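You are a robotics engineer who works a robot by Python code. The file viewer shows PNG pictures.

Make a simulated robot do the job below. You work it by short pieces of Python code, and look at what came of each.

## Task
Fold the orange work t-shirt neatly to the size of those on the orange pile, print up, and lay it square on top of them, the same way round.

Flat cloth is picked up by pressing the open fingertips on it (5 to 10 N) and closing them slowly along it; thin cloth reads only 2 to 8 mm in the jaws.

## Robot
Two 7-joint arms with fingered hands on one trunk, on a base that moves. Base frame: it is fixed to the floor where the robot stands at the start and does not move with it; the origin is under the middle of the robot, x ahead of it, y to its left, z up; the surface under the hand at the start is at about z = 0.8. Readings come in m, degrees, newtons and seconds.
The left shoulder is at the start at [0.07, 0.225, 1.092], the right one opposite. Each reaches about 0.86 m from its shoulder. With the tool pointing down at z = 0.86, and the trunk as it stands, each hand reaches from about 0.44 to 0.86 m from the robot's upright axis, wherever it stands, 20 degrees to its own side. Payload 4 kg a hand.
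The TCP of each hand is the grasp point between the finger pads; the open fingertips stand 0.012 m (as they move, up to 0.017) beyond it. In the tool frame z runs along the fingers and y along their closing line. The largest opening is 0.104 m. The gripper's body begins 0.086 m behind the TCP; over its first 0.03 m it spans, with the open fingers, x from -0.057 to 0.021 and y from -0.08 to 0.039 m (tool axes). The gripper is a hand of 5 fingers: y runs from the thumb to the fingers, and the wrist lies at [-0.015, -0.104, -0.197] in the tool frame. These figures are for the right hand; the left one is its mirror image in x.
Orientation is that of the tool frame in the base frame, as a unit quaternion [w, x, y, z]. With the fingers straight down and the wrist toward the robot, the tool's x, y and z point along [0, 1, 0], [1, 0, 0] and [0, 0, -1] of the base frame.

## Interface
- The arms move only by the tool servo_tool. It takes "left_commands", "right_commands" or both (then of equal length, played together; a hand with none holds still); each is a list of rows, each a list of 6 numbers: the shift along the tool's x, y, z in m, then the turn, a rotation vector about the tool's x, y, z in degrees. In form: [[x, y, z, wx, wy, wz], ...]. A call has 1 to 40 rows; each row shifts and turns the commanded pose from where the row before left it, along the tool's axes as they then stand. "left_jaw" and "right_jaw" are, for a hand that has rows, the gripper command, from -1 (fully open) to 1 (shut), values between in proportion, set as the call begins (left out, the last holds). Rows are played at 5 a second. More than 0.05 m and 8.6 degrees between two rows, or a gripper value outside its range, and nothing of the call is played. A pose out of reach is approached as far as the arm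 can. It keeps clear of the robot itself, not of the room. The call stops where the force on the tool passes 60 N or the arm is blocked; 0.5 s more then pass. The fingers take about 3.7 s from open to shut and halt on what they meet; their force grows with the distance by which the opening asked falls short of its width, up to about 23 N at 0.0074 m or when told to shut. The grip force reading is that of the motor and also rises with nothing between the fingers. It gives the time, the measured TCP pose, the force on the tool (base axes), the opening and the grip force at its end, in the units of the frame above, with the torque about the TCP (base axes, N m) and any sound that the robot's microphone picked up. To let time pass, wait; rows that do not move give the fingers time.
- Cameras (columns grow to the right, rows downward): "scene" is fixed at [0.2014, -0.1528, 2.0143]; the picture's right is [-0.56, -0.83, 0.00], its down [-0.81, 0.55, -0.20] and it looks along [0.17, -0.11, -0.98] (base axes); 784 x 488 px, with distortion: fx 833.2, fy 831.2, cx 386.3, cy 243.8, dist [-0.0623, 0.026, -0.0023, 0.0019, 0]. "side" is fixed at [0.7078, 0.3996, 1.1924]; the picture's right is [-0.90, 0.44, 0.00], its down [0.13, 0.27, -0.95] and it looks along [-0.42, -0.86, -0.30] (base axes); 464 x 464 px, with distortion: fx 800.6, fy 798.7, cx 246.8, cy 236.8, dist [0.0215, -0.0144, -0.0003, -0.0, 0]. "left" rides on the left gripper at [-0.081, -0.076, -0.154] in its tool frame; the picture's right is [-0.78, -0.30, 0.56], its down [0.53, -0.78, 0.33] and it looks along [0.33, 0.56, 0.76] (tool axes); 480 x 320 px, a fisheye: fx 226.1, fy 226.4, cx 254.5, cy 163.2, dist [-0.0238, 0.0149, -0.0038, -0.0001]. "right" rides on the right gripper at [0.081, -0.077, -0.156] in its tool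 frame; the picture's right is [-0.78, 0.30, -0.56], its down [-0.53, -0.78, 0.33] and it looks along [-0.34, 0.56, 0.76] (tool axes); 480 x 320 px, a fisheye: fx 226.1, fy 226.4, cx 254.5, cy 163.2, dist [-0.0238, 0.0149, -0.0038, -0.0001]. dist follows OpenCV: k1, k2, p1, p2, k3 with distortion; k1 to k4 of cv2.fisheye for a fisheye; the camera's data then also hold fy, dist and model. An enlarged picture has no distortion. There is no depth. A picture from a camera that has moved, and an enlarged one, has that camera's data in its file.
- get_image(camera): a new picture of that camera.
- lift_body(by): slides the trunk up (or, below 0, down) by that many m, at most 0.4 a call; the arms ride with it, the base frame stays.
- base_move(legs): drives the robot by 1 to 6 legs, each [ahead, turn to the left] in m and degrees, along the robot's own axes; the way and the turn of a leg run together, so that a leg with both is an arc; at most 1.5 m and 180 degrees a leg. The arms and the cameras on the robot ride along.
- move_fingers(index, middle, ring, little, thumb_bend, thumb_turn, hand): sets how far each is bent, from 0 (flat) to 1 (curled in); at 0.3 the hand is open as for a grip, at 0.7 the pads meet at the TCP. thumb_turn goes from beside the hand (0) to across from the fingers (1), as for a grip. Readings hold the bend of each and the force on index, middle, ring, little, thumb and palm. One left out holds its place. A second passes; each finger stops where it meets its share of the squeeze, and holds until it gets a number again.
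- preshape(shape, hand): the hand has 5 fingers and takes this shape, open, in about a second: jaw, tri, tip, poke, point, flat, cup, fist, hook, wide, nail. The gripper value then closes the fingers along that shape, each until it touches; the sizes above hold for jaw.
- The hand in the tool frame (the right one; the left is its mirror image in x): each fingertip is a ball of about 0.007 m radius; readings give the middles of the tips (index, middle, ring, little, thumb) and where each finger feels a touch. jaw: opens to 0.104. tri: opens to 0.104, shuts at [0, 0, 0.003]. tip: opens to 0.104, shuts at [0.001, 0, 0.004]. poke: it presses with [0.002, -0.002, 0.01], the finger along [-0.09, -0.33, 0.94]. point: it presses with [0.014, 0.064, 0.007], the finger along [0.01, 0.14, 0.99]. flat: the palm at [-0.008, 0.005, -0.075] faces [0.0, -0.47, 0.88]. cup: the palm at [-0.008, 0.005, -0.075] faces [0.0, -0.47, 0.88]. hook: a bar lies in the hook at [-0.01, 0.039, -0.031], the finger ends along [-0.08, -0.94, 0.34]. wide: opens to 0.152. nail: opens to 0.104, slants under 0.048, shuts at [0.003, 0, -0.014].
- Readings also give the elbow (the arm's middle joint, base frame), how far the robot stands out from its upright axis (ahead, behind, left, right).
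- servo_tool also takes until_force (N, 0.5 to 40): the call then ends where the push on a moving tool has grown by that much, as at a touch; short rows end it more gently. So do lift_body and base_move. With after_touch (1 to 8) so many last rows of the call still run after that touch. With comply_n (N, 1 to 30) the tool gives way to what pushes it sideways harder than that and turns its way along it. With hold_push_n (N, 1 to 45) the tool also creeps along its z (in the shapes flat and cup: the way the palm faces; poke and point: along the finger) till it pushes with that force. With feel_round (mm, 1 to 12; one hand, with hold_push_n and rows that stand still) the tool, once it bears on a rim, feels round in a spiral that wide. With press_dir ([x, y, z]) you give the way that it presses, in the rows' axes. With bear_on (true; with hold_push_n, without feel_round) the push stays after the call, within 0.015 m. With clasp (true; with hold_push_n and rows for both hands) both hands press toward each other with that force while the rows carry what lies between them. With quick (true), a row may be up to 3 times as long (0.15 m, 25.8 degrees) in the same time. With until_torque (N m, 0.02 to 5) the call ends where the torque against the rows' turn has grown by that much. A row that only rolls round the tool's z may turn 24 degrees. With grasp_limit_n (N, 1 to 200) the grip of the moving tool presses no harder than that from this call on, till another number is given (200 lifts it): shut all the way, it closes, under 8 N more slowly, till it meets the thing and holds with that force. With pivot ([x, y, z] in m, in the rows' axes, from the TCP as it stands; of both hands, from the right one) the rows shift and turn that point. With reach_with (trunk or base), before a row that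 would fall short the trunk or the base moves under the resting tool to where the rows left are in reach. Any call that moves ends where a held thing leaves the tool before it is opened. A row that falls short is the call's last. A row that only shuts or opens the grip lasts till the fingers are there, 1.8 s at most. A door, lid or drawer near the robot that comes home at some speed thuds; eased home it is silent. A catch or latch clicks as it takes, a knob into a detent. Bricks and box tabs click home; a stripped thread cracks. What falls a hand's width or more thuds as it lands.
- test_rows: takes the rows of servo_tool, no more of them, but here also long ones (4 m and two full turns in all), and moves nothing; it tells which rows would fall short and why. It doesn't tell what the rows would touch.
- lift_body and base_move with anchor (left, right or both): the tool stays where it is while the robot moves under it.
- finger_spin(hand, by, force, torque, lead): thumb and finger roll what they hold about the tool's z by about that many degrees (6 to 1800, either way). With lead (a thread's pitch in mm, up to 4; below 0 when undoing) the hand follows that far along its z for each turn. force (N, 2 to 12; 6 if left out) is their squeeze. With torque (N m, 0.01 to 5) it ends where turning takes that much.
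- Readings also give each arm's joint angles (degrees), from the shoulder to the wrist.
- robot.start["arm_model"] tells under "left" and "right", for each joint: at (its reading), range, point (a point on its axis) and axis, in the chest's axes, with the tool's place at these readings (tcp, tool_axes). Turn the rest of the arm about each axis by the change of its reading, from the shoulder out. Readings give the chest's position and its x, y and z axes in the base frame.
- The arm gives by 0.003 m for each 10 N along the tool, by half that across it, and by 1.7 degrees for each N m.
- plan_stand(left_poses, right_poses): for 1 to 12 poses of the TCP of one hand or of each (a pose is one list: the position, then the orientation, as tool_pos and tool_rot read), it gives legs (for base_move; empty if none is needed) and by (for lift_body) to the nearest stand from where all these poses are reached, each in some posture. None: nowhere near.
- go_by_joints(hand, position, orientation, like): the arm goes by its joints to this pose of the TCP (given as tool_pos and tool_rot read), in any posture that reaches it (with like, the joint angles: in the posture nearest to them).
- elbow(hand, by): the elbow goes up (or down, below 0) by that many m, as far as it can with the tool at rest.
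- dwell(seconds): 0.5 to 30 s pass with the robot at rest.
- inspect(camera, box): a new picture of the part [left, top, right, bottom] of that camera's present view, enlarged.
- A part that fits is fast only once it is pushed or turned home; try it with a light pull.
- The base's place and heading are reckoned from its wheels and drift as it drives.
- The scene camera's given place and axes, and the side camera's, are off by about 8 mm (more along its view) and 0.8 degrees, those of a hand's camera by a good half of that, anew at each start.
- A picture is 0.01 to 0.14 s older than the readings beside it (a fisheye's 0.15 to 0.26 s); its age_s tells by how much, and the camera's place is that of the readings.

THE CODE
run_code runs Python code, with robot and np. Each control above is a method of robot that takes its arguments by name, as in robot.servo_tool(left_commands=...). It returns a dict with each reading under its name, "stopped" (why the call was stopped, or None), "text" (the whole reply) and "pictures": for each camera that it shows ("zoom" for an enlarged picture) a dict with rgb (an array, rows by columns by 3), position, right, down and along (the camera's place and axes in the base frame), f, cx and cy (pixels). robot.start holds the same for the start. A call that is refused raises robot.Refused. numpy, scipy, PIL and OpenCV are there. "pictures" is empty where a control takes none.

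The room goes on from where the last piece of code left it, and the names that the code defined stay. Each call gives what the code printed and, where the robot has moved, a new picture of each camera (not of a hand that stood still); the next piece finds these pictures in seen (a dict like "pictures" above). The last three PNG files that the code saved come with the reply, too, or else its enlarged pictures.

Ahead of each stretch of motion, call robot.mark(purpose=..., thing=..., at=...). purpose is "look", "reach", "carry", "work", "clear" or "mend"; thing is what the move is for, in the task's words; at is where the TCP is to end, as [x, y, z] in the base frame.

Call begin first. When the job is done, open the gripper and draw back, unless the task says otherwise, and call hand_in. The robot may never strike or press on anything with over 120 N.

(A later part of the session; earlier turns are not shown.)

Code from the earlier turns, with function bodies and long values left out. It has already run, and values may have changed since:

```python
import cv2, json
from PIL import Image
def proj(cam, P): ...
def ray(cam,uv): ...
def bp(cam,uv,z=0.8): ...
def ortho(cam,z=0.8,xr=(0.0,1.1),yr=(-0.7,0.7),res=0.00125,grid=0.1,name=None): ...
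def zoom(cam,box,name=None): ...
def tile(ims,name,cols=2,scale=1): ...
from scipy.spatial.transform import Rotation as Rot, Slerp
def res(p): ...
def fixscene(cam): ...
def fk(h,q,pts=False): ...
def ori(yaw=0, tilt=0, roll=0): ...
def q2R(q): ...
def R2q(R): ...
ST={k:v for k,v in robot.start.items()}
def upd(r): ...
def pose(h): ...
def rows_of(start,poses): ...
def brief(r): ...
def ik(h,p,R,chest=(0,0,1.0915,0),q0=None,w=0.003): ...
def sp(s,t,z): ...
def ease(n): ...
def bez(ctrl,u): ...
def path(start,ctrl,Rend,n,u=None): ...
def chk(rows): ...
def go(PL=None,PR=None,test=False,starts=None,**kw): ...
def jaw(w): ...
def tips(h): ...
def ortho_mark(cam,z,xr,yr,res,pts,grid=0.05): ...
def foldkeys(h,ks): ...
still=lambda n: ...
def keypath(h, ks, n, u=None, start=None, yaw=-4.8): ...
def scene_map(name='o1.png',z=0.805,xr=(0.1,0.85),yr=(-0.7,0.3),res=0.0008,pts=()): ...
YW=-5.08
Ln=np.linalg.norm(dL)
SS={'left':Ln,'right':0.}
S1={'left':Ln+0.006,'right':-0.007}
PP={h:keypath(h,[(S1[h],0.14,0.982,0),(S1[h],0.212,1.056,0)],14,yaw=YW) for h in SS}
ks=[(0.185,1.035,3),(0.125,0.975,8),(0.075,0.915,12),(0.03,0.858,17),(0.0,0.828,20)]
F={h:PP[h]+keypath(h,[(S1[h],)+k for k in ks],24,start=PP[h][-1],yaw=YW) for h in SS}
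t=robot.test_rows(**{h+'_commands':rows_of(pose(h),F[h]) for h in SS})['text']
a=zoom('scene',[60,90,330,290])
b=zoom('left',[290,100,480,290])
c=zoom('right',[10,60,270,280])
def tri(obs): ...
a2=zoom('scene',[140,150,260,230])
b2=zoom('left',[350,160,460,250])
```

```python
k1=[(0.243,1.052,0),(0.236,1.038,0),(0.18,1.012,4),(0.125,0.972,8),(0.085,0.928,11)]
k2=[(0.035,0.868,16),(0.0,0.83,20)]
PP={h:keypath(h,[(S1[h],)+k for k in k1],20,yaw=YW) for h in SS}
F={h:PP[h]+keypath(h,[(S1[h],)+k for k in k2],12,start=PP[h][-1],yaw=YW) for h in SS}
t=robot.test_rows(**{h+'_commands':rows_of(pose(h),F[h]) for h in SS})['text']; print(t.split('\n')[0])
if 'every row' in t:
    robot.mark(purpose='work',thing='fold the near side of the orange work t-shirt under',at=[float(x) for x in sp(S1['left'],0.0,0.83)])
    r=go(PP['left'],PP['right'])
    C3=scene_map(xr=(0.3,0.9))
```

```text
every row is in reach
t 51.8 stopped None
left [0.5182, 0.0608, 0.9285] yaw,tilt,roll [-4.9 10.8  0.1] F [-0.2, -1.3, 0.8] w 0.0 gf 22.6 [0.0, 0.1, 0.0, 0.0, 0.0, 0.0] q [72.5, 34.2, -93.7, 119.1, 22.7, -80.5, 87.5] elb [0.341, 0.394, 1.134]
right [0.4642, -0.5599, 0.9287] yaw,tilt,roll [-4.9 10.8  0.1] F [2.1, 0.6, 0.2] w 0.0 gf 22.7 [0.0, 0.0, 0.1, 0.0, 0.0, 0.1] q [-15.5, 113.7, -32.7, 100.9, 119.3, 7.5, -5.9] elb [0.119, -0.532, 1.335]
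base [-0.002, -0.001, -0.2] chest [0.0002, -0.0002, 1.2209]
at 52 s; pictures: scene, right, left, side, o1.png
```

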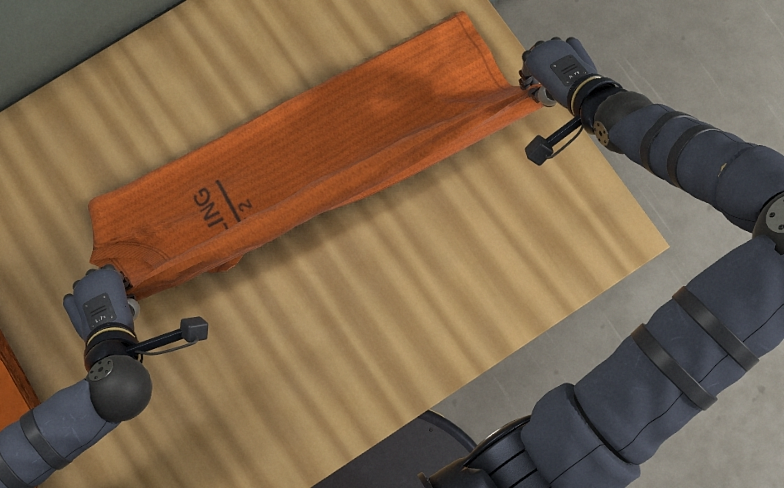

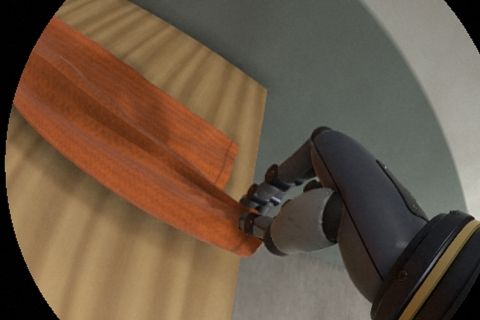

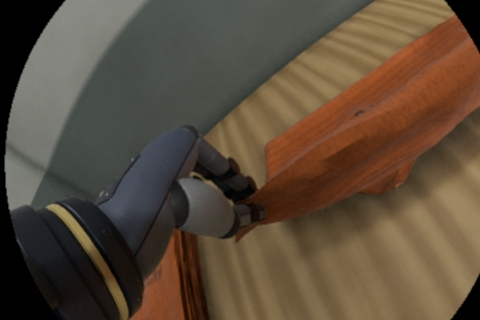

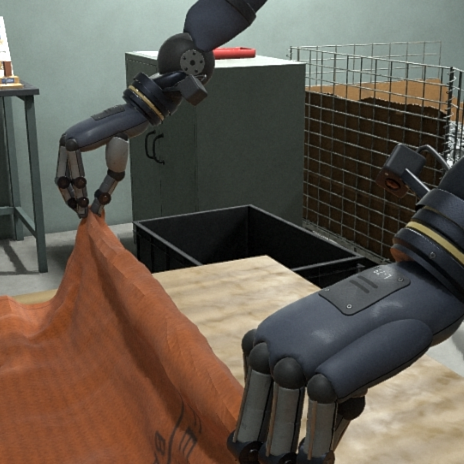

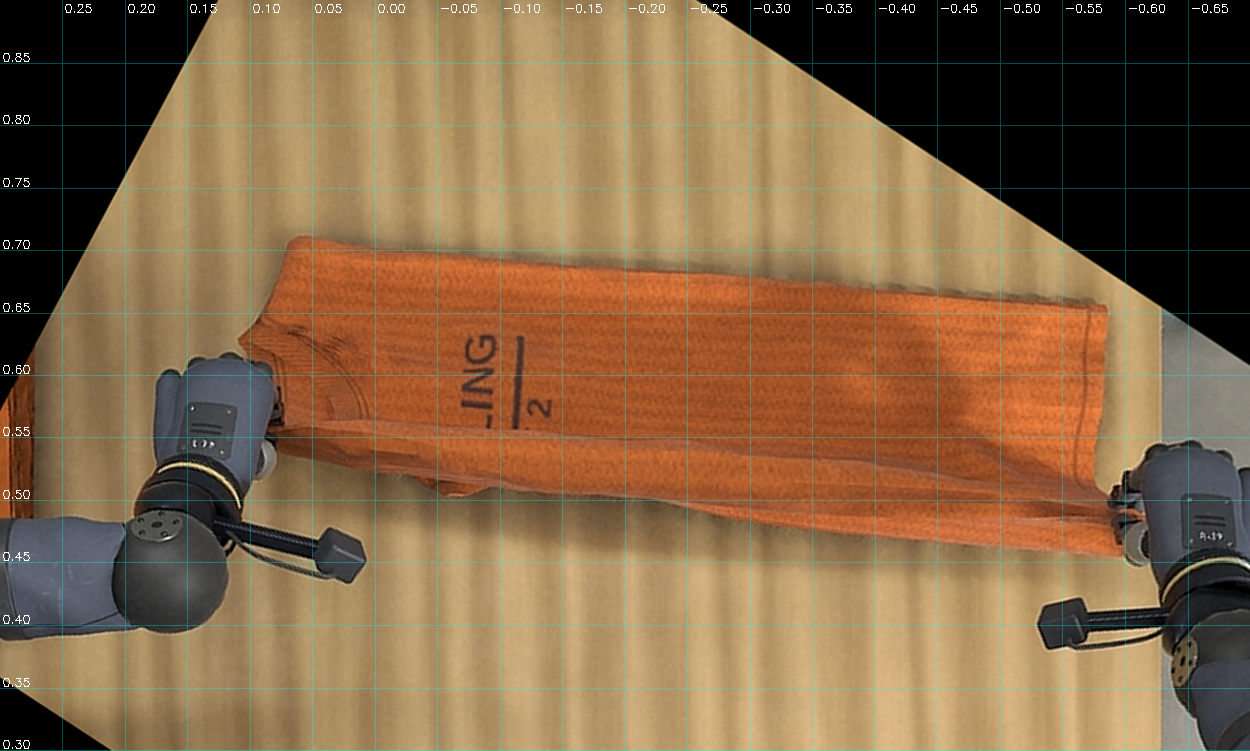

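```python
a=zoom('scene',[380,40,580,190]); Image.fromarray(a['rgb']).save('z1.png')
b=zoom('right',[150,150,300,290]); c=zoom('left',[300,80,480,230]); tile([b['rgb'],c['rgb']],'z2.png',scale=1.5)
```

```text
at 52 s; pictures: z1.png, z2.png
```

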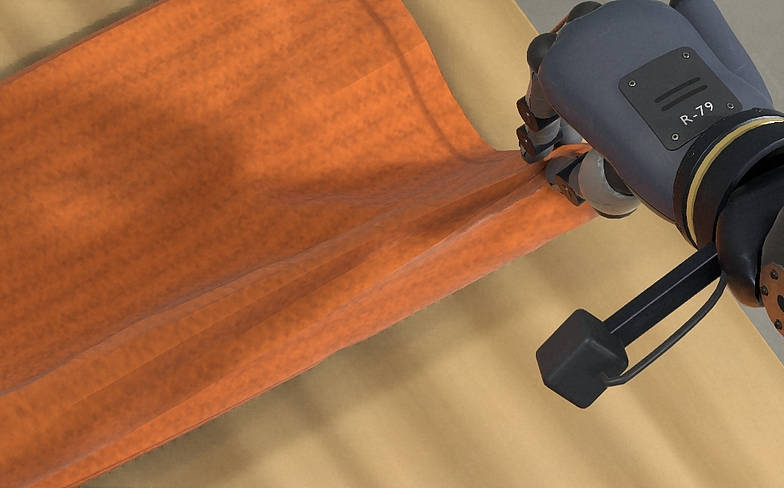

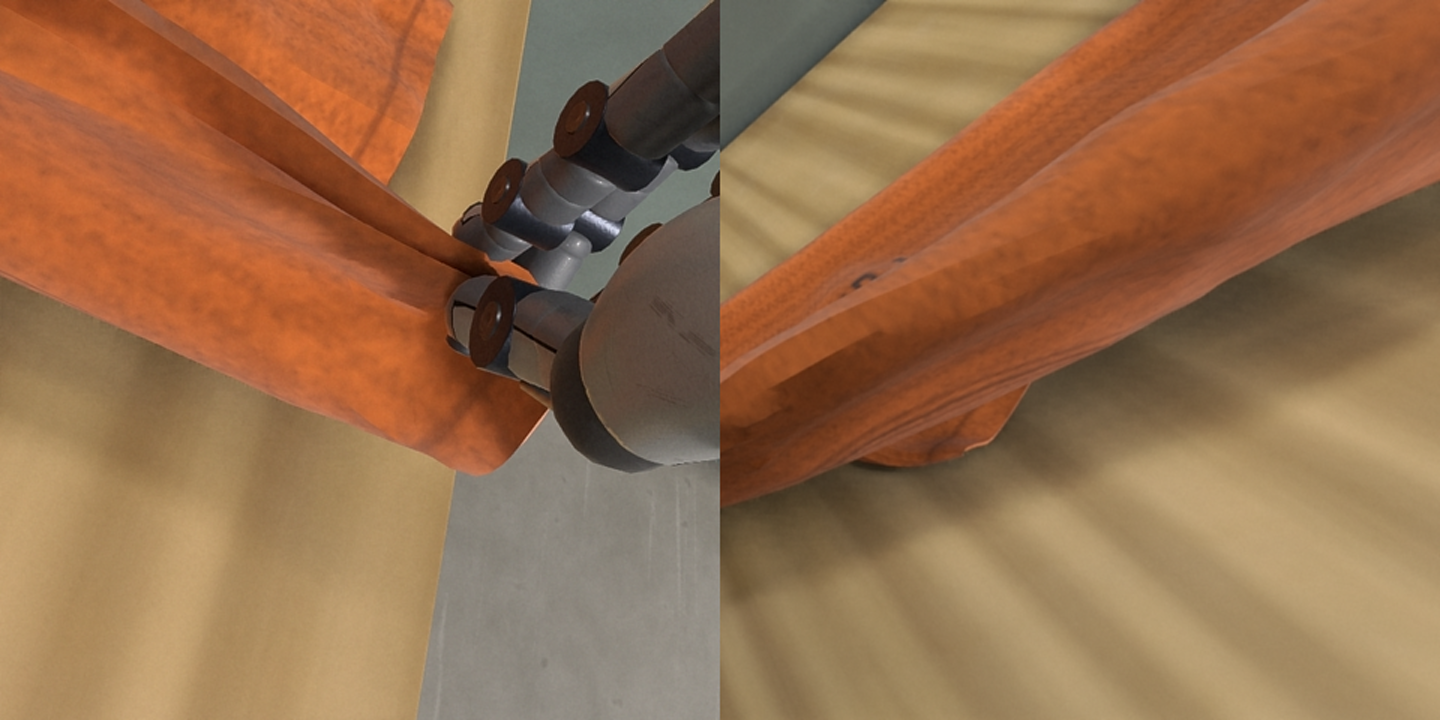

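```python
k2=[(0.088,0.908,20),(0.081,0.892,24),(0.05,0.868,26),(0.015,0.841,26),(-0.004,0.829,26)]
PP={h:keypath(h,[(S1[h],)+k for k in k2],16,yaw=YW) for h in SS}
t=robot.test_rows(**{h+'_commands':rows_of(pose(h),PP[h]) for h in SS})['text']; print(t.split('\n')[0])
if 'every row' in t:
    r=go(PP['left'],PP['right'])
    C3=scene_map(xr=(0.25,0.8))
    b=zoom('right',[130,130,300,290]); c=zoom('left',[210,110,400,290]); tile([b['rgb'],c['rgb']],'z2.png',scale=1.5)
```

```text
every row is in reach
t 55.5 stopped None
left [0.4299, 0.0674, 0.8288] yaw,tilt,roll [-5.1 25.9  0.3] F [-0.1, -1.2, 1.1] w 0.0 gf 23.0 [0.0, 0.0, 0.1, 0.0, 0.0, 0.0] q [53.4, 33.8, -110.4, 122.6, -21.5, -89.1, 104.3] elb [0.294, 0.393, 1.047]
right [0.3771, -0.5518, 0.8283] yaw,tilt,roll [-4.9 25.9 -0.1] F [2.0, 0.6, 1.6] w 0.0 gf 23.2 [0.0, 0.0, 0.0, 0.1, 0.0, 0.0] q [-16.7, 98.9, -53.3, 101.4, 106.1, 44.5, -8.5] elb [0.092, -0.554, 1.252]
base [-0.002, -0.001, -0.2] chest [0.0002, -0.0002, 1.222]
at 56 s; pictures: scene, right, left, side, o1.png, z2.png
```

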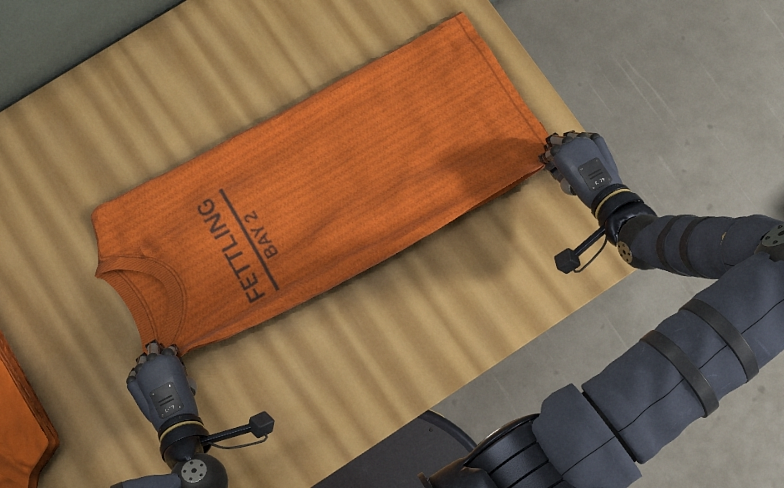

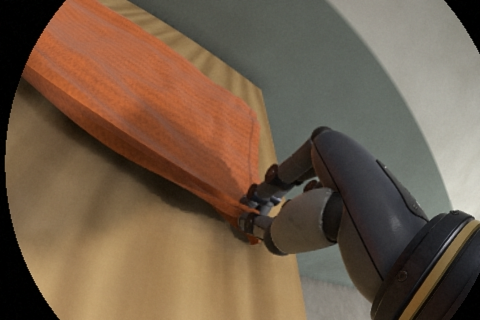

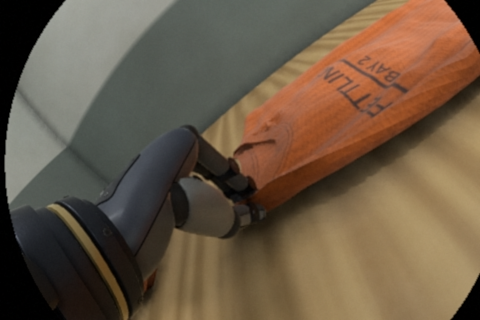

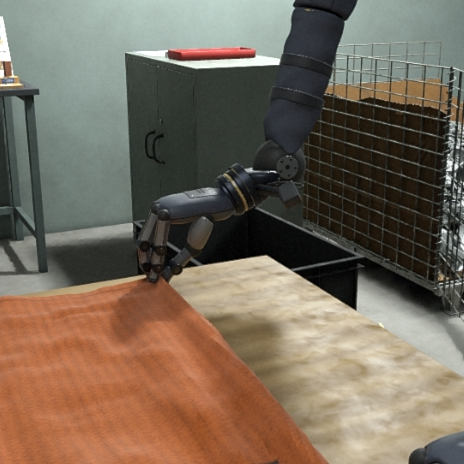

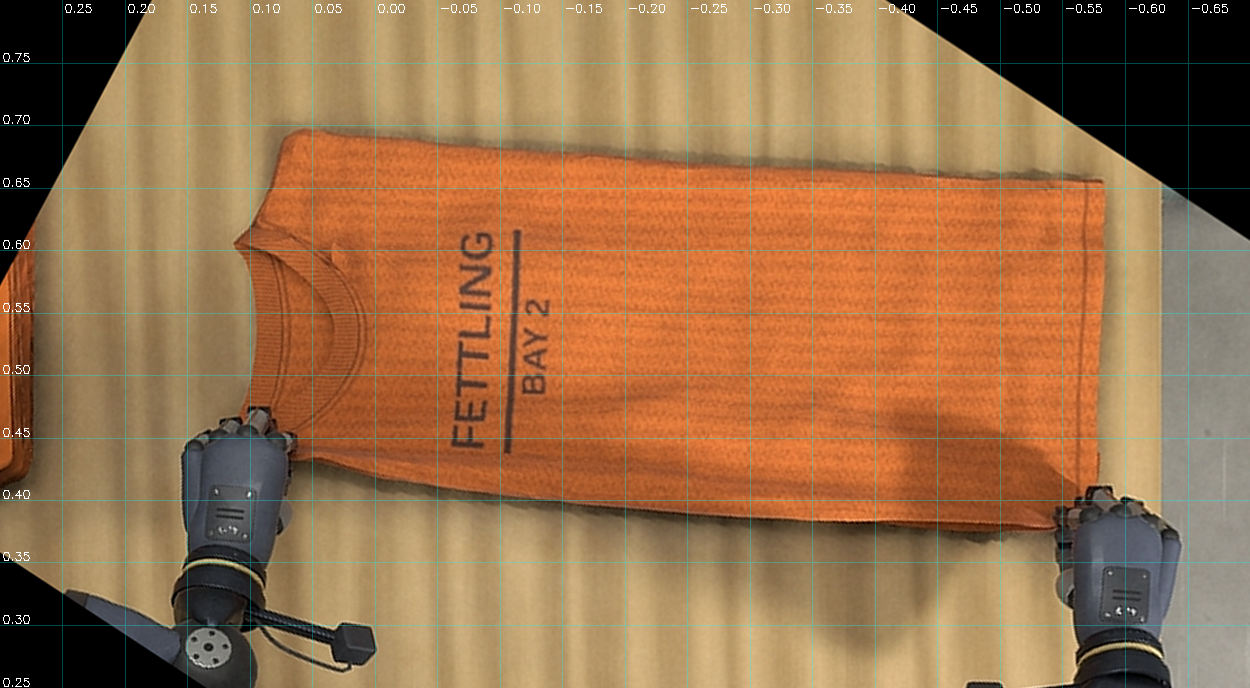

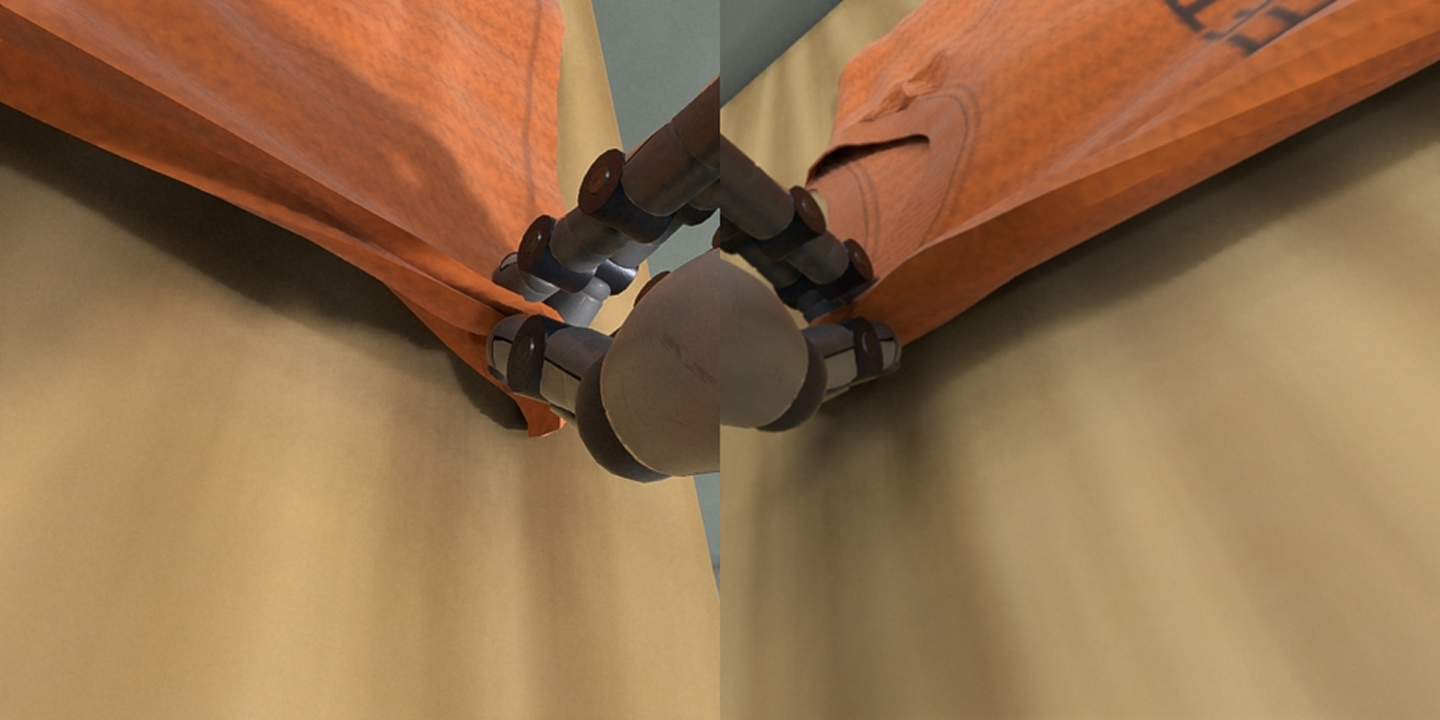

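```python
robot.mark(purpose='clear',thing='orange work t-shirt, near fold',at=[float(x) for x in sp(S1['left'],-0.03,0.95)])
PP={h:[pose(h)]*4+keypath(h,[(S1[h],-0.022,0.855,24),(S1[h],-0.02,0.95,5)],9,yaw=YW) for h in SS}
t=robot.test_rows(**{h+'_commands':rows_of(pose(h),PP[h]) for h in SS})['text']; print(t.split('\n')[0])
if 'every row' in t:
    r=go(PP['left'],PP['right'],left_jaw=jaw(0.028),right_jaw=jaw(0.028))
    C4=scene_map(xr=(0.25,0.8))
```

```text
every row is in reach
t 59.4 stopped None
left [0.4137, 0.0693, 0.9503] yaw,tilt,roll [-4.9  5.4 -0.1] F [-0.6, -0.8, 0.7] w 0.0295 gf 0.1 [0.1, 0.0, 0.0, 0.1, 0.0, 0.0] q [68.2, 36.1, -88.8, 137.2, 26.9, -96.9, 90.5] elb [0.329, 0.403, 1.118]
right [0.3588, -0.5507, 0.9506] yaw,tilt,roll [-5.3  5.3  0.2] F [0.6, 0.2, -1.2] w 0.0288 gf 0.0 [0.1, 0.0, 0.0, 0.0, 0.0, 0.1] q [-15.2, 132.6, -54.0, 114.9, 98.9, 25.5, 22.1] elb [0.137, -0.479, 1.422]
base [-0.002, -0.001, -0.2] chest [0.0, -0.0002, 1.2209]
at 59 s; pictures: scene, right, left, side, o1.png
```

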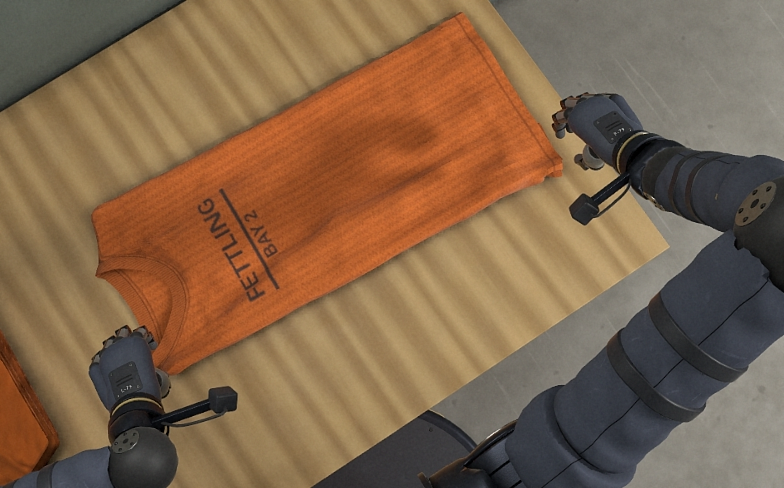

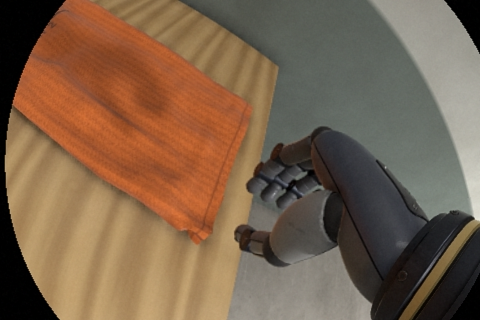

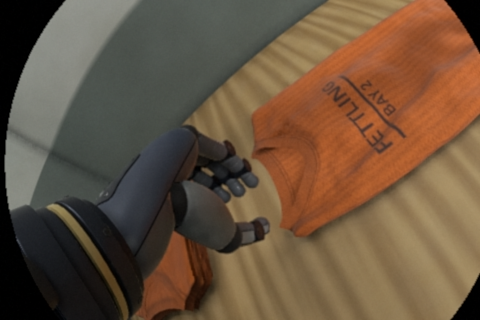

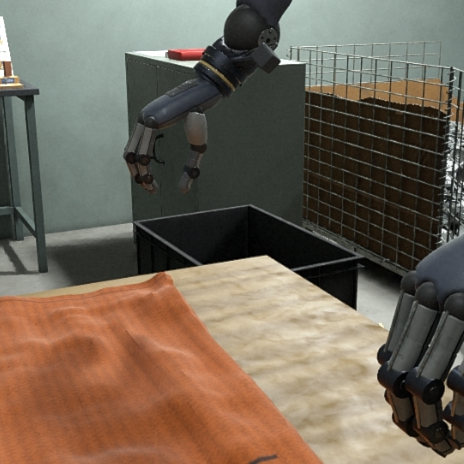

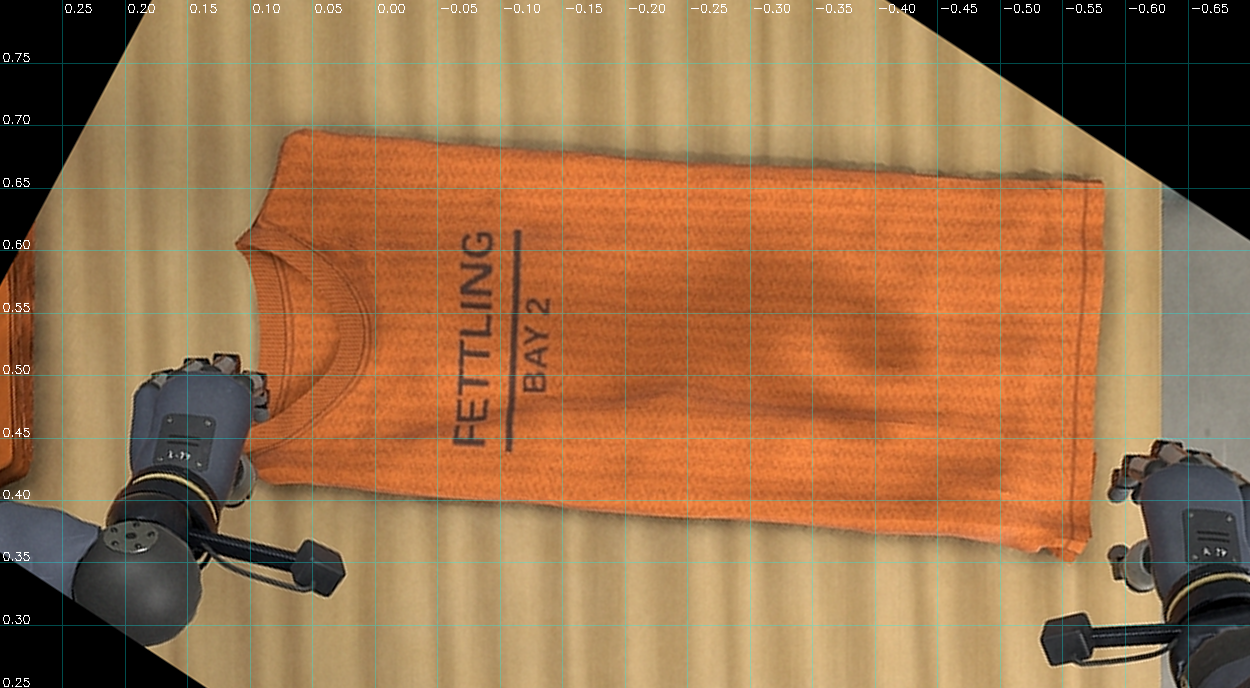

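```python
b=zoom('right',[150,180,240,260]); c=zoom('left',[230,110,380,260]); tile([b['rgb'],c['rgb']],'z2.png',scale=1.5)
a=zoom('side',[0,250,330,464]); Image.fromarray(a['rgb']).save('z1.png')
d=zoom('left',[100,200,420,320]); Image.fromarray(cv2.resize(d['rgb'],None,fx=2,fy=2)).save('z3.png')
# strip frame
a3=np.radians(4.0); U3=np.array([np.sin(a3),np.cos(a3),0]); V3=np.array([np.cos(a3),-np.sin(a3),0])
M3=np.array([0.527,-0.247,0.]); HB=0.114
PICK={'left':M3+HB*V3+[0,0,0.817],'right':M3-HB*V3+[0,0,0.817]}; print(PICK)
seeds={'left':[ST['left_joint angles'],[70,20,-75,78,42,-70,54],[40,60,-40,80,60,-50,0]],'right':[ST['right_joint angles'],[70,20,-75,78,42,-70,54],[100,30,-100,100,40,-80,140]]}
def best(h,p,R,ch):
    out=[ik(h,p,R,ch,q0) for q0 in seeds[h]]
    out.sort(key=lambda o:(o[1]>0.002 or o[2]>1,-o[4])); return out[0]
for cz in [1.12,1.22]:
  for phi in [0,-15,-30,-45]:
    s=''
    for h in ['left','right']:
        q,ep,er,el,mg=best(h,PICK[h],ori(-94),(0,0,cz,phi)); s+=' | %s e%.3f/%.0f m%.0f %s %s'%(h[0],ep,er,mg,q.round(0).astype(int),el.round(2))
    print(cz,phi,s)
```

```text
{'left': array([ 0.6407223 , -0.25495224,  0.817     ]), 'right': array([ 0.4132777 , -0.23904776,  0.817     ])}
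1.12 0  | l e0.038/10 m2 [ 78 -21 -90  22 114 -50 -62] [0.36 0.09 1.06] | r e0.020/6 m2 [-64 145  41 121  88 -82 170] [ 0.33 -0.4   1.23]
1.12 -15  | l e0.004/1 m7 [ 78 -14 -58   9  87 -64 -67] [0.4  0.02 1.06] | r e0.000/0 m5 [ 100   15 -121  105   84  -96  167] [ 0.3  -0.38  1.17]
1.12 -30  | l e0.000/0 m43 [ 68  20 -61  53  85 -64 -42] [0.48 0.1  1.01] | r e0.000/0 m16 [  96   -2 -115   90   81  -98  156] [ 0.25 -0.37  1.15]
1.12 -45  | l e0.000/0 m53 [ 58  46 -55  74  86 -62 -33] [0.52 0.12 1.  ] | r e0.000/0 m5 [  88  -18 -107   75   70 -103  143] [ 0.19 -0.34  1.1 ]
1.22 0  | l e0.053/13 m2 [ 68 -21 -90  20 111 -41 -69] [0.35 0.09 1.11] | r e0.000/0 m2 [  67   39 -101  109   58 -110  170] [ 0.32 -0.42  1.11]
1.22 -15  | l e0.017/5 m6 [ 69 -14 -65   8  95 -53 -73] [0.39 0.03 1.11] | r e0.000/0 m7 [  78   17 -112   96   65 -102  165] [ 0.29 -0.39  1.14]
1.22 -30  | l e0.000/0 m37 [ 60  14 -56  39  82 -58 -55] [0.45 0.07 1.07] | r e0.000/0 m13 [  75   -1 -109   82   60 -102  153] [ 0.23 -0.37  1.13]
1.22 -45  | l e0.000/0 m58 [ 46  39 -47  64  80 -57 -43] [0.49 0.1  1.05] | r e0.000/0 m6 [  64  -17 -100   66   42 -106  135] [ 0.17 -0.32  1.08]
at 59 s; pictures: z2.png, z1.png, z3.png
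```

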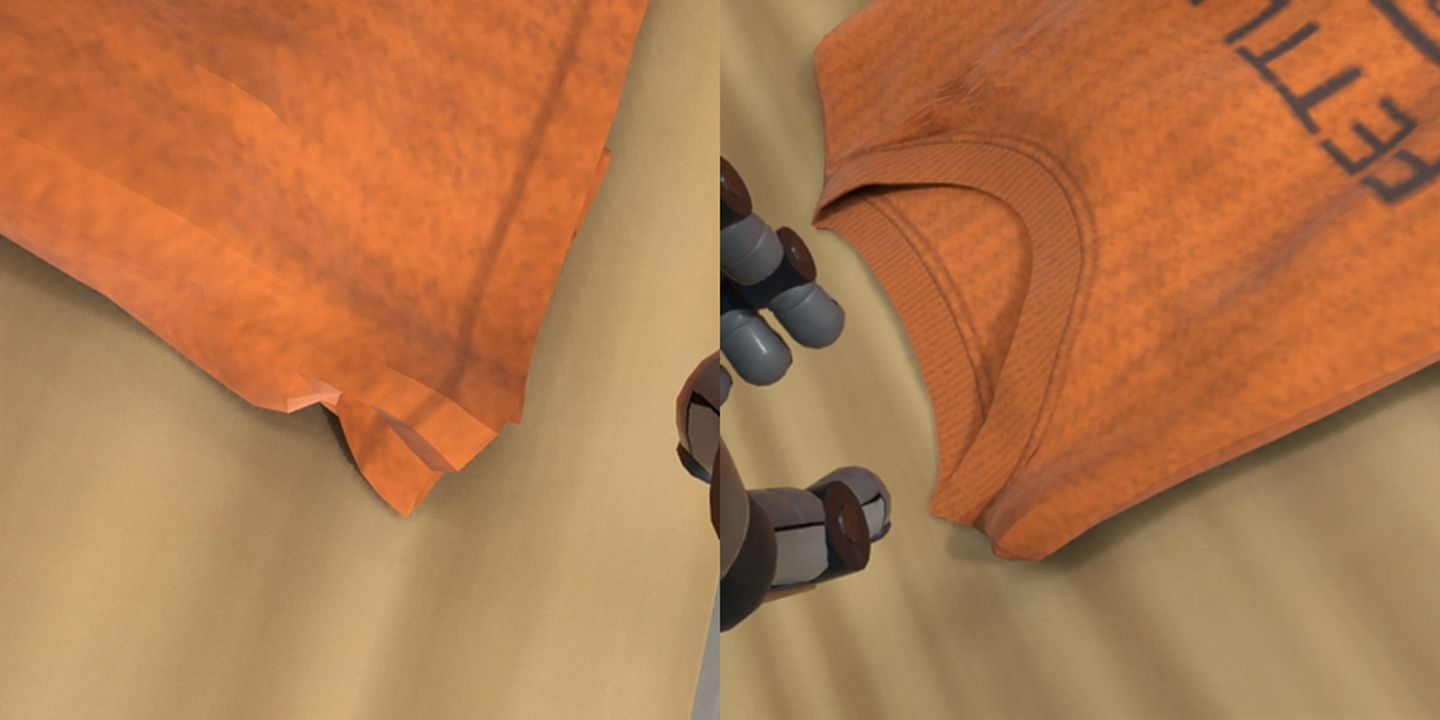

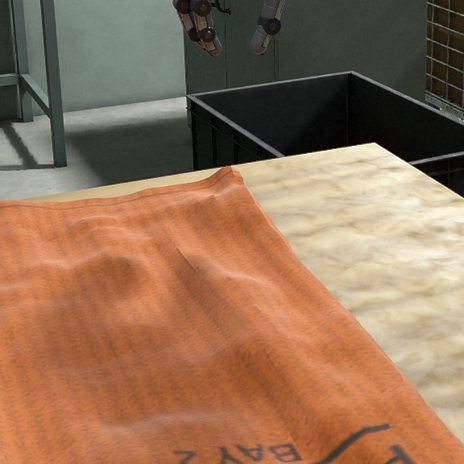

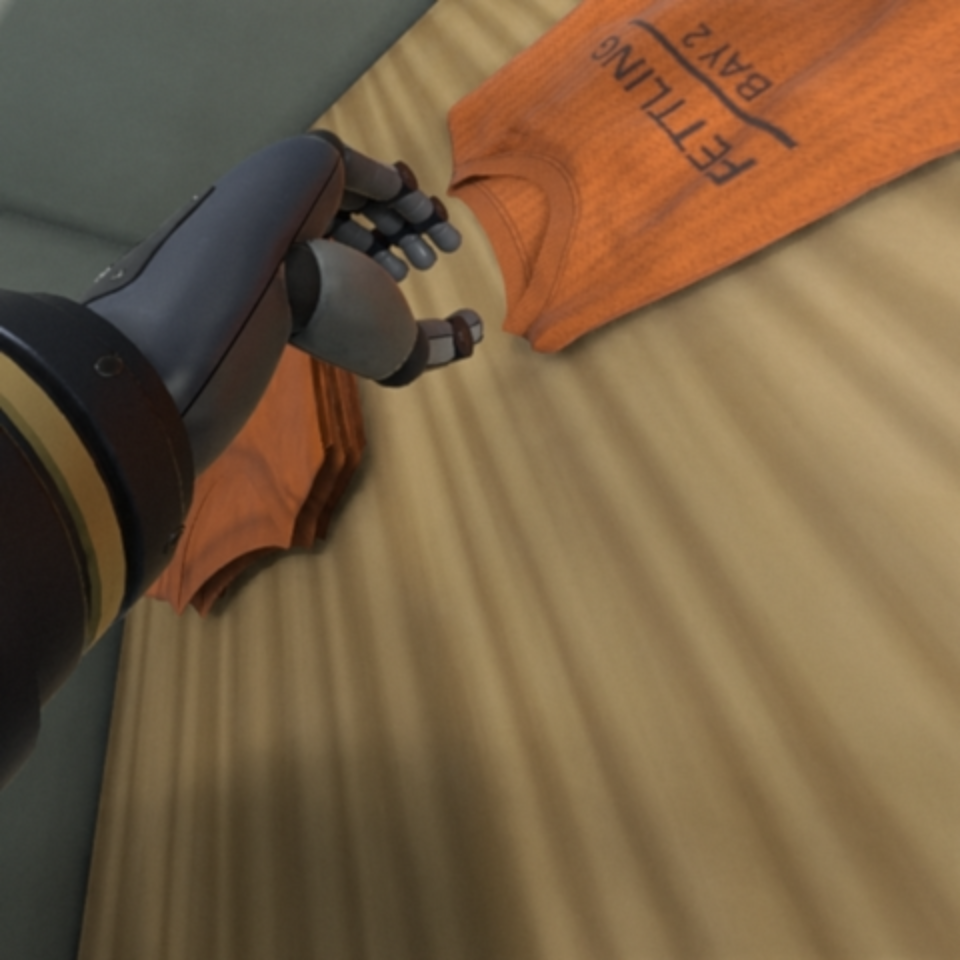

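```python
seeds['right']=[[75,-1,-109,82,60,-102,153],[75,-1,-109,82,-120,102,-27]]
TOE={'left':-8,'right':10}
for phi in [-22,-30,-38]:
    print('phi',phi)
    for h in ['left','right']:
        for q in ([seeds[h][1]] if h=='left' else seeds[h]):
            s=''
            for z,cz,tl in [(0.817,1.22,0),(1.07,1.33,0),(1.21,1.33,0),(1.21,1.33,15),(1.21,1.43,0)]:
                p=PICK[h].copy(); p[2]=z
                q,ep,er,el,mg=ik(h,p,ori(-94+TOE[h],tl),(0,0,cz,phi),q); s+='\n    z%.2f c%.2f t%d e%.3f/%.0f m%.0f %s %s'%(z,cz,tl,ep,er,mg,q.round(0).astype(int),el.round(2))
            print(' ',h,s)
print('place')
for base in [(0.0,0.30,1.33,8),(0.0,0.38,1.33,3)]:
  for h,y in [('left',0.527),('right',0.299)]:
    q=[70,20,-75,78,42,-70,54]
    for x,z,tl in [(0.37,1.21,20),(0.55,1.05,10),(0.72,0.875,0),(0.73,0.875,-10)]:
        q,ep,er,el,mg=ik(h,[x,y,z],ori(TOE[h],tl),base,q); print(base,h,x,z,tl,'e%.3f/%.0f m%.0f'%(ep,er,mg),q.round(0).astype(int),el.round(2))
```

```text
phi -22
  left 
    z0.82 c1.22 t0 e0.009/3 m6 [ 69  -7 -58   8  92 -60 -81] [0.41 0.01 1.11]
    z1.07 c1.33 t0 e0.000/0 m25 [ 78   2 -63  28  93 -72 -61] [0.45 0.05 1.27]
    z1.21 c1.33 t0 e0.000/0 m24 [ 92   1 -65  27  99 -81 -55] [0.45 0.05 1.35]
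    z1.21 c1.33 t15 e0.000/0 m33 [ 83  10 -55  41 101 -75 -55] [0.47 0.1  1.3 ]
    z1.21 c1.43 t0 e0.000/0 m26 [ 81   3 -65  31  95 -74 -58] [0.45 0.06 1.39]
  right 
    z0.82 c1.22 t0 e0.000/0 m13 [  76   11 -110   94   56 -102  152] [ 0.26 -0.39  1.13]
    z1.07 c1.33 t0 e0.000/0 m17 [ 106    8 -119  105   84  -95  155] [ 0.26 -0.38  1.41]
    z1.21 c1.33 t0 e0.000/0 m20 [ 128    9 -118  104  102  -95  144] [ 0.21 -0.36  1.53]
    z1.21 c1.33 t15 e0.000/0 m15 [ 130   -2 -122  103  101 -100  149] [ 0.23 -0.31  1.54]
    z1.21 c1.43 t0 e0.000/0 m19 [ 113    8 -119  106   90  -94  153] [ 0.25 -0.38  1.55]
  right 
    z0.82 c1.22 t0 e0.000/0 m23 [  85    6 -122   94 -114   92  -22] [ 0.28 -0.37  1.18]
    z1.07 c1.33 t0 e0.000/0 m23 [ 109    7 -121  105  -94   92  -25] [ 0.26 -0.37  1.43]
    z1.21 c1.33 t0 e0.000/0 m20 [ 128    9 -118  104  -78   95  -36] [ 0.21 -0.36  1.53]
    z1.21 c1.33 t15 e0.000/0 m15 [ 130   -2 -122  103  -79  100  -31] [ 0.23 -0.31  1.54]
    z1.21 c1.43 t0 e0.000/0 m23 [ 115    7 -120  106  -89   92  -27] [ 0.25 -0.37  1.56]
phi -30
  left 
    z0.82 c1.22 t0 e0.000/0 m27 [ 63  10 -54  29  86 -63 -69] [0.45 0.05 1.08]
    z1.07 c1.33 t0 e0.000/0 m42 [ 73  19 -63  49  92 -70 -51] [0.48 0.09 1.25]
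    z1.21 c1.33 t0 e0.000/0 m36 [ 89  20 -67  49 100 -79 -45] [0.49 0.08 1.33]
    z1.21 c1.33 t15 e0.000/0 m42 [ 78  25 -53  57 100 -73 -48] [0.5  0.12 1.28]
    z1.21 c1.43 t0 e0.000/0 m42 [ 77  20 -64  51  94 -73 -48] [0.49 0.09 1.37]
  right 
    z0.82 c1.22 t0 e0.000/0 m13 [  73    2 -108   86   53 -102  145] [ 0.23 -0.38  1.12]
    z1.07 c1.33 t0 e0.000/0 m19 [ 104    0 -115   97   82  -96  149] [ 0.24 -0.37  1.4 ]
    z1.21 c1.33 t0 e0.000/0 m20 [ 126    1 -113   97  101  -95  139] [ 0.19 -0.35  1.52]
    z1.21 c1.33 t15 e0.000/0 m14 [ 127   -9 -117   96   97 -101  144] [ 0.21 -0.3   1.52]
    z1.21 c1.43 t0 e0.000/0 m21 [ 111    0 -115   98   88  -94  147] [ 0.23 -0.37  1.54]
  right 
    z0.82 c1.22 t0 e0.000/0 m21 [  82   -2 -119   86 -116   93  -29] [ 0.24 -0.37  1.17]
    z1.07 c1.33 t0 e0.000/0 m22 [ 106   -1 -118   97  -96   93  -30] [ 0.24 -0.37  1.41]
    z1.21 c1.33 t0 e0.000/0 m21 [ 126    0 -114   97  -79   94  -41] [ 0.19 -0.35  1.52]
    z1.21 c1.33 t15 e0.000/0 m14 [ 128   -9 -118   96  -82  101  -36] [ 0.21 -0.3   1.52]
    z1.21 c1.43 t0 e0.000/0 m22 [ 112   -1 -117   98  -91   93  -32] [ 0.23 -0.36  1.55]
phi -38
  left 
    z0.82 c1.22 t0 e0.000/0 m46 [ 55  25 -51  48  84 -62 -59] [0.48 0.08 1.06]
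    z1.07 c1.33 t0 e0.000/0 m46 [ 69  34 -61  63  92 -69 -45] [0.51 0.1  1.24]
    z1.21 c1.33 t0 e0.000/0 m38 [ 87  35 -68  62 101 -77 -39] [0.52 0.1  1.32]
    z1.21 c1.33 t15 e0.000/0 m43 [ 74  39 -50  68 101 -72 -42] [0.52 0.13 1.27]
    z1.21 c1.43 t0 e0.000/0 m44 [ 74  35 -63  64  95 -71 -42] [0.52 0.11 1.36]
  right 
    z0.82 c1.22 t0 e0.000/0 m12 [  69   -7 -104   79   46 -103  137] [ 0.19 -0.36  1.1 ]
    z1.07 c1.33 t0 e0.000/0 m15 [ 100   -8 -111   90   78  -97  143] [ 0.21 -0.37  1.38]
    z1.21 c1.33 t0 e0.000/0 m15 [ 123   -8 -109   89   98  -96  134] [ 0.17 -0.34  1.5 ]
    z1.21 c1.33 t15 e0.000/0 m7 [ 124  -16 -112   89   93 -103  139] [ 0.19 -0.3   1.5 ]
    z1.21 c1.43 t0 e0.000/0 m15 [ 107   -8 -111   91   85  -96  142] [ 0.2  -0.36  1.52]
  right 
    z0.82 c1.22 t0 e0.000/0 m13 [  79  -10 -116   79 -121   94  -37] [ 0.21 -0.35  1.15]
    z1.07 c1.33 t0 e0.000/0 m14 [ 103   -9 -114   90  -99   94  -36] [ 0.21 -0.36  1.39]
    z1.21 c1.33 t0 e0.000/0 m15 [ 124   -8 -110   89  -81   95  -46] [ 0.17 -0.34  1.5 ]
    z1.21 c1.33 t15 e0.000/0 m7 [ 125  -16 -113   89  -87  102  -41] [ 0.19 -0.3   1.5 ]
    z1.21 c1.43 t0 e0.000/0 m14 [ 109   -9 -113   91  -93   94  -38] [ 0.2  -0.35  1.53]
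place
(0.0, 0.3, 1.33, 8) left 0.37 1.21 20 e0.034/10 m2 [ 122   70 -109  142   66  -59   63] [0.11 0.85 1.39]
(0.0, 0.3, 1.33, 8) left 0.55 1.05 10 e0.000/0 m32 [ 56  47 -67 112  34 -62  50] [0.21 0.79 1.2 ]
(0.0, 0.3, 1.33, 8) left 0.72 0.875 0 e0.000/0 m20 [ 61   5 -65  22  58 -35   1] [0.33 0.58 1.18]
(0.0, 0.3, 1.33, 8) left 0.73 0.875 -10 e0.018/4 m6 [ 66  -3 -62   8  62 -39  -8] [0.34 0.54 1.21]
(0.0, 0.3, 1.33, 8) right 0.37 1.21 20 e0.021/6 m2 [ 131   14 -107  142   69  -90  129] [0.36 0.06 1.54]
(0.0, 0.3, 1.33, 8) right 0.55 1.05 10 e0.000/0 m29 [ 68  35 -84 115  25 -82  80] [ 0.38 -0.05  1.23]
(0.0, 0.3, 1.33, 8) right 0.72 0.875 0 e0.000/0 m33 [ 57  10 -69  45  32 -46  43] [0.38 0.09 1.16]
(0.0, 0.3, 1.33, 8) right 0.73 0.875 -10 e0.001/0 m11 [ 65  -4 -67  13  52 -45  20] [0.39 0.17 1.2 ]
(0.0, 0.38, 1.33, 3) left 0.37 1.21 20 e0.042/13 m2 [ 132   45 -114  142   68  -70   92] [0.24 0.84 1.49]
(0.0, 0.38, 1.33, 3) left 0.55 1.05 10 e0.000/0 m29 [ 60  43 -73 115  28 -70  63] [0.27 0.83 1.21]
(0.0, 0.38, 1.33, 3) left 0.72 0.875 0 e0.000/0 m32 [ 58   9 -68  37  44 -40  23] [0.34 0.66 1.16]
(0.0, 0.38, 1.33, 3) left 0.73 0.875 -10 e0.008/2 m6 [ 66  -4 -63   8  57 -41   2] [0.36 0.58 1.2 ]
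(0.0, 0.38, 1.33, 3) right 0.37 1.21 20 e0.040/12 m2 [ 127   30 -106  142   69  -85  108] [0.33 0.02 1.51]
(0.0, 0.38, 1.33, 3) right 0.55 1.05 10 e0.000/0 m26 [ 62  42 -77 118  25 -75  70] [ 0.32 -0.03  1.21]
(0.0, 0.38, 1.33, 3) right 0.72 0.875 0 e0.000/0 m36 [ 56  13 -67  45  37 -43  33] [0.36 0.12 1.15]
(0.0, 0.38, 1.33, 3) right 0.73 0.875 -10 e0.001/0 m11 [ 65  -2 -65  13  55 -44  10] [0.38 0.2  1.2 ]
at 59 s; pictures: none, as the robot has not moved
```

```python
for base in [(-0.02,0.36,1.33,4),(-0.04,0.36,1.27,4),(-0.05,0.36,1.2,4),(-0.03,0.33,1.3,7)]:
  for h,y in [('left',0.527),('right',0.299)]:
    q=[70,20,-75,78,42,-70,54]; s=''
    for x,z,tl in [(0.725,0.875,0),(0.55,1.05,0),(0.37,1.21,0),(0.37,1.21,8)]:
        q,ep,er,el,mg=ik(h,[x,y,z],ori(TOE[h],tl),base,q); s+=' | e%.3f m%.0f %s'%(ep,mg,q.round(0).astype(int))
    print(base,h[0],s)
print(robot.plan_stand(left_poses=[[0.725,0.527,0.875]+R2q(ori(-8)),[0.37,0.527,1.21]+R2q(ori(-8))],right_poses=[[0.725,0.299,0.875]+R2q(ori(10)),[0.37,0.299,1.21]+R2q(ori(10))])['text'])
print(robot.plan_stand(left_poses=[[float(x) for x in PICK['left']]+R2q(ori(-102))],right_poses=[[float(x) for x in PICK['right']]+R2q(ori(-84))])['text'])
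```

```text
(-0.02, 0.36, 1.33, 4) l  | e0.002 m8 [ 64  -2 -62  10  57 -32   0] | e0.000 m40 [ 70  41 -78 104  45 -69  55] | e0.000 m3 [109  55 -91 141  73 -81  77] | e0.013 m2 [116  55 -99 142  69 -76  79]
(-0.02, 0.36, 1.33, 4) r  | e0.000 m28 [ 60   6 -69  30  43 -38  27] | e0.000 m37 [ 73  37 -84 107  42 -74  68] | e0.000 m3 [118  40 -98 141  74 -84  97] | e0.011 m2 [ 120   37 -100  142   70  -84  102]
(-0.04, 0.36, 1.27, 4) l  | e0.001 m11 [ 69  -1 -64  13  59 -38   2] | e0.000 m43 [ 80  40 -81 101  55 -70  53] | e0.000 m11 [117  53 -88 133  83 -83  71] | e0.000 m5 [115  55 -87 139  74 -82  75]
(-0.04, 0.36, 1.27, 4) r  | e0.000 m30 [ 66   7 -69  33  46 -45  26] | e0.000 m40 [ 84  37 -87 104  52 -74  66] | e0.000 m11 [123  41 -93 133  84 -84  88] | e0.000 m5 [124  41 -93 139  76 -85  94]
(-0.05, 0.36, 1.2, 4) l  | e0.000 m23 [ 74   4 -67  25  58 -47   9] | e0.000 m43 [ 92  39 -84  98  64 -72  51] | e0.000 m20 [125  50 -86 124  93 -86  64] | e0.000 m14 [123  53 -84 130  85 -84  68]
(-0.05, 0.36, 1.2, 4) r  | e0.000 m33 [ 71  10 -69  39  49 -52  27] | e0.000 m40 [ 95  36 -89 102  63 -75  63] | e0.000 m20 [130  40 -89 124  94 -87  79] | e0.000 m14 [130  41 -88 130  86 -87  84]
(-0.03, 0.33, 1.3, 7) l  | e0.008 m6 [ 67  -4 -62   8  61 -33  -6] | e0.000 m43 [ 74  40 -78 101  52 -68  49] | e0.000 m8 [110  56 -87 136  78 -80  67] | e0.000 m2 [107  59 -85 142  69 -79  71]
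(-0.03, 0.33, 1.3, 7) r  | e0.000 m32 [ 62   9 -68  36  41 -44  32] | e0.000 m37 [ 80  37 -87 107  47 -76  72] | e0.000 m7 [123  37 -97 137  81 -84  98] | e0.000 m2 [124  36 -98 142  72 -86 105]
legs: [[0.0, 45.0], [0.2121, 0.0], [0.0, -30.0]]
by: -0.1
legs: [[0.0, -45.0], [0.2121, 0.0], [0.0, 45.0]]
by: -0.2
at 59 s; pictures: scene, side
```

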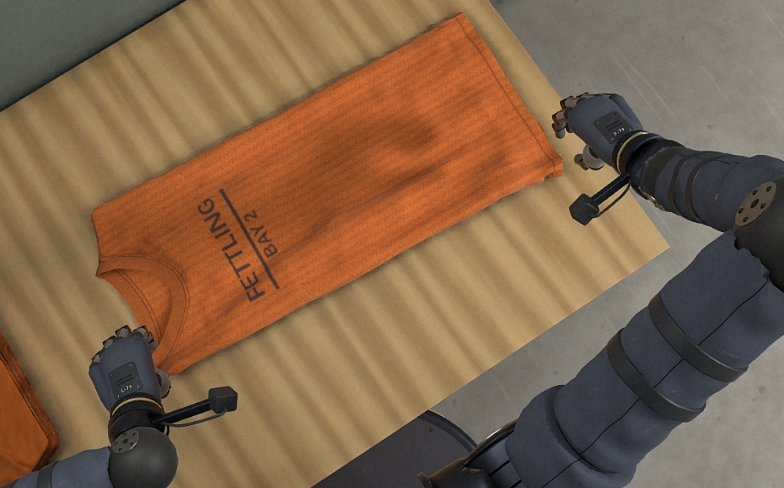

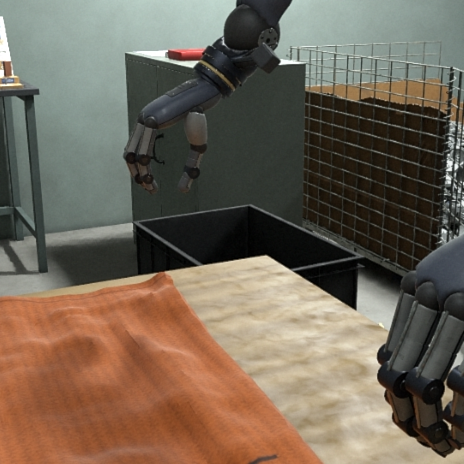

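```python
def rel(P,base):  # world poses -> poses as they would be for the robot at 'base', mapped onto its present stand
    b0=ST['robot x, y, heading']; Rz=Rot.from_euler('z',b0[2]-base[2],degrees=True).as_matrix()
    return [(Rz@(np.asarray(p)-[base[0],base[1],0])+[b0[0],b0[1],0],Rz@R) for p,R in P]
def T(F):
    return robot.test_rows(**{h+'_commands':rows_of(pose(h),F[h]) for h in F})['text']
ROLL={'left':-4,'right':4}
print(ori(0,0,4)@np.array([0,0,-0.156]))
for phi in [-24,-30,-36]:
    base=(0,0,phi); F={}
    for h in ['left','right']:
        Rg=ori(-94+TOE[h],2,ROLL[h]); (pg,Rg2),=rel([(PICK[h],Rg)],base)
        F[h]=path(pose(h),[np.r_[pg[:2],1.0],pg],Rg2,24)+[(pg+[0,0,z],Rg2) for z in np.linspace(0.04,0.39,10)]
    t=T(F); print(phi,[l[:330] for l in t.split('\n') if 'fingertips' not in l])
    print(robot.plan_stand(**{h+'_poses':[[float(x) for x in F[h][23][0]]+R2q(F[h][23][1])] for h in F})['text'])
```

```text
[ 0.         -0.01088201  0.15561999]
-24 ['left hand would fall short: row 20, 21, 22, 23, 34 (row 20: the arm is stretched; short by 0.005 m and 1.0 degrees; the last pose is in reach with the trunk moved by 0.1 m; with reach_with the robot looks for a place from which the rows are in reach)', 'right hand would fall short: row 7, 8, 9, 10, 11, 12, 13, 14, 15, 16, 17, 18, 19, 20, 22, 26, 27, 28, 29, 30, 31, 32, 33, 34 (row 7: joint 2, 5 at its end (1 is at the shoulder); short by 0.022 m and 2.0 degrees; another posture of the arm reaches the last pose; with reach_with the robot looks for a place from which the rows are']
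legs: [[0.15, 0.0]]
by: -0.2
-30 ['right hand would fall short: row 7, 8, 9, 10, 11, 12, 13, 14, 15, 16, 17, 18, 19, 21, 25, 27, 28, 29, 30, 31, 32, 33, 34 (row 7: joint 2, 5 at its end (1 is at the shoulder); short by 0.031 m and 2.0 degrees; another posture of the arm reaches the last pose; with reach_with the robot looks for a place from which the rows are in ']
legs: [[0.0, -26.6], [0.1677, 0.0], [0.0, 26.6]]
by: 0.0
-36 ['right hand would fall short: row 7, 8, 9, 10, 11, 12, 13, 14, 15, 16, 17, 18, 19, 20, 21, 22, 23, 24, 25, 26, 27, 28, 29, 30, 31, 32, 33, 34 (row 7: joint 2, 5 at its end (1 is at the shoulder); short by 0.039 m and 2.0 degrees; another posture of the arm reaches the last pose; with reach_with the robot looks for a place from wh']
legs: [[0.15, 0.0]]
by: 0.0
at 59 s; pictures: scene, side
```

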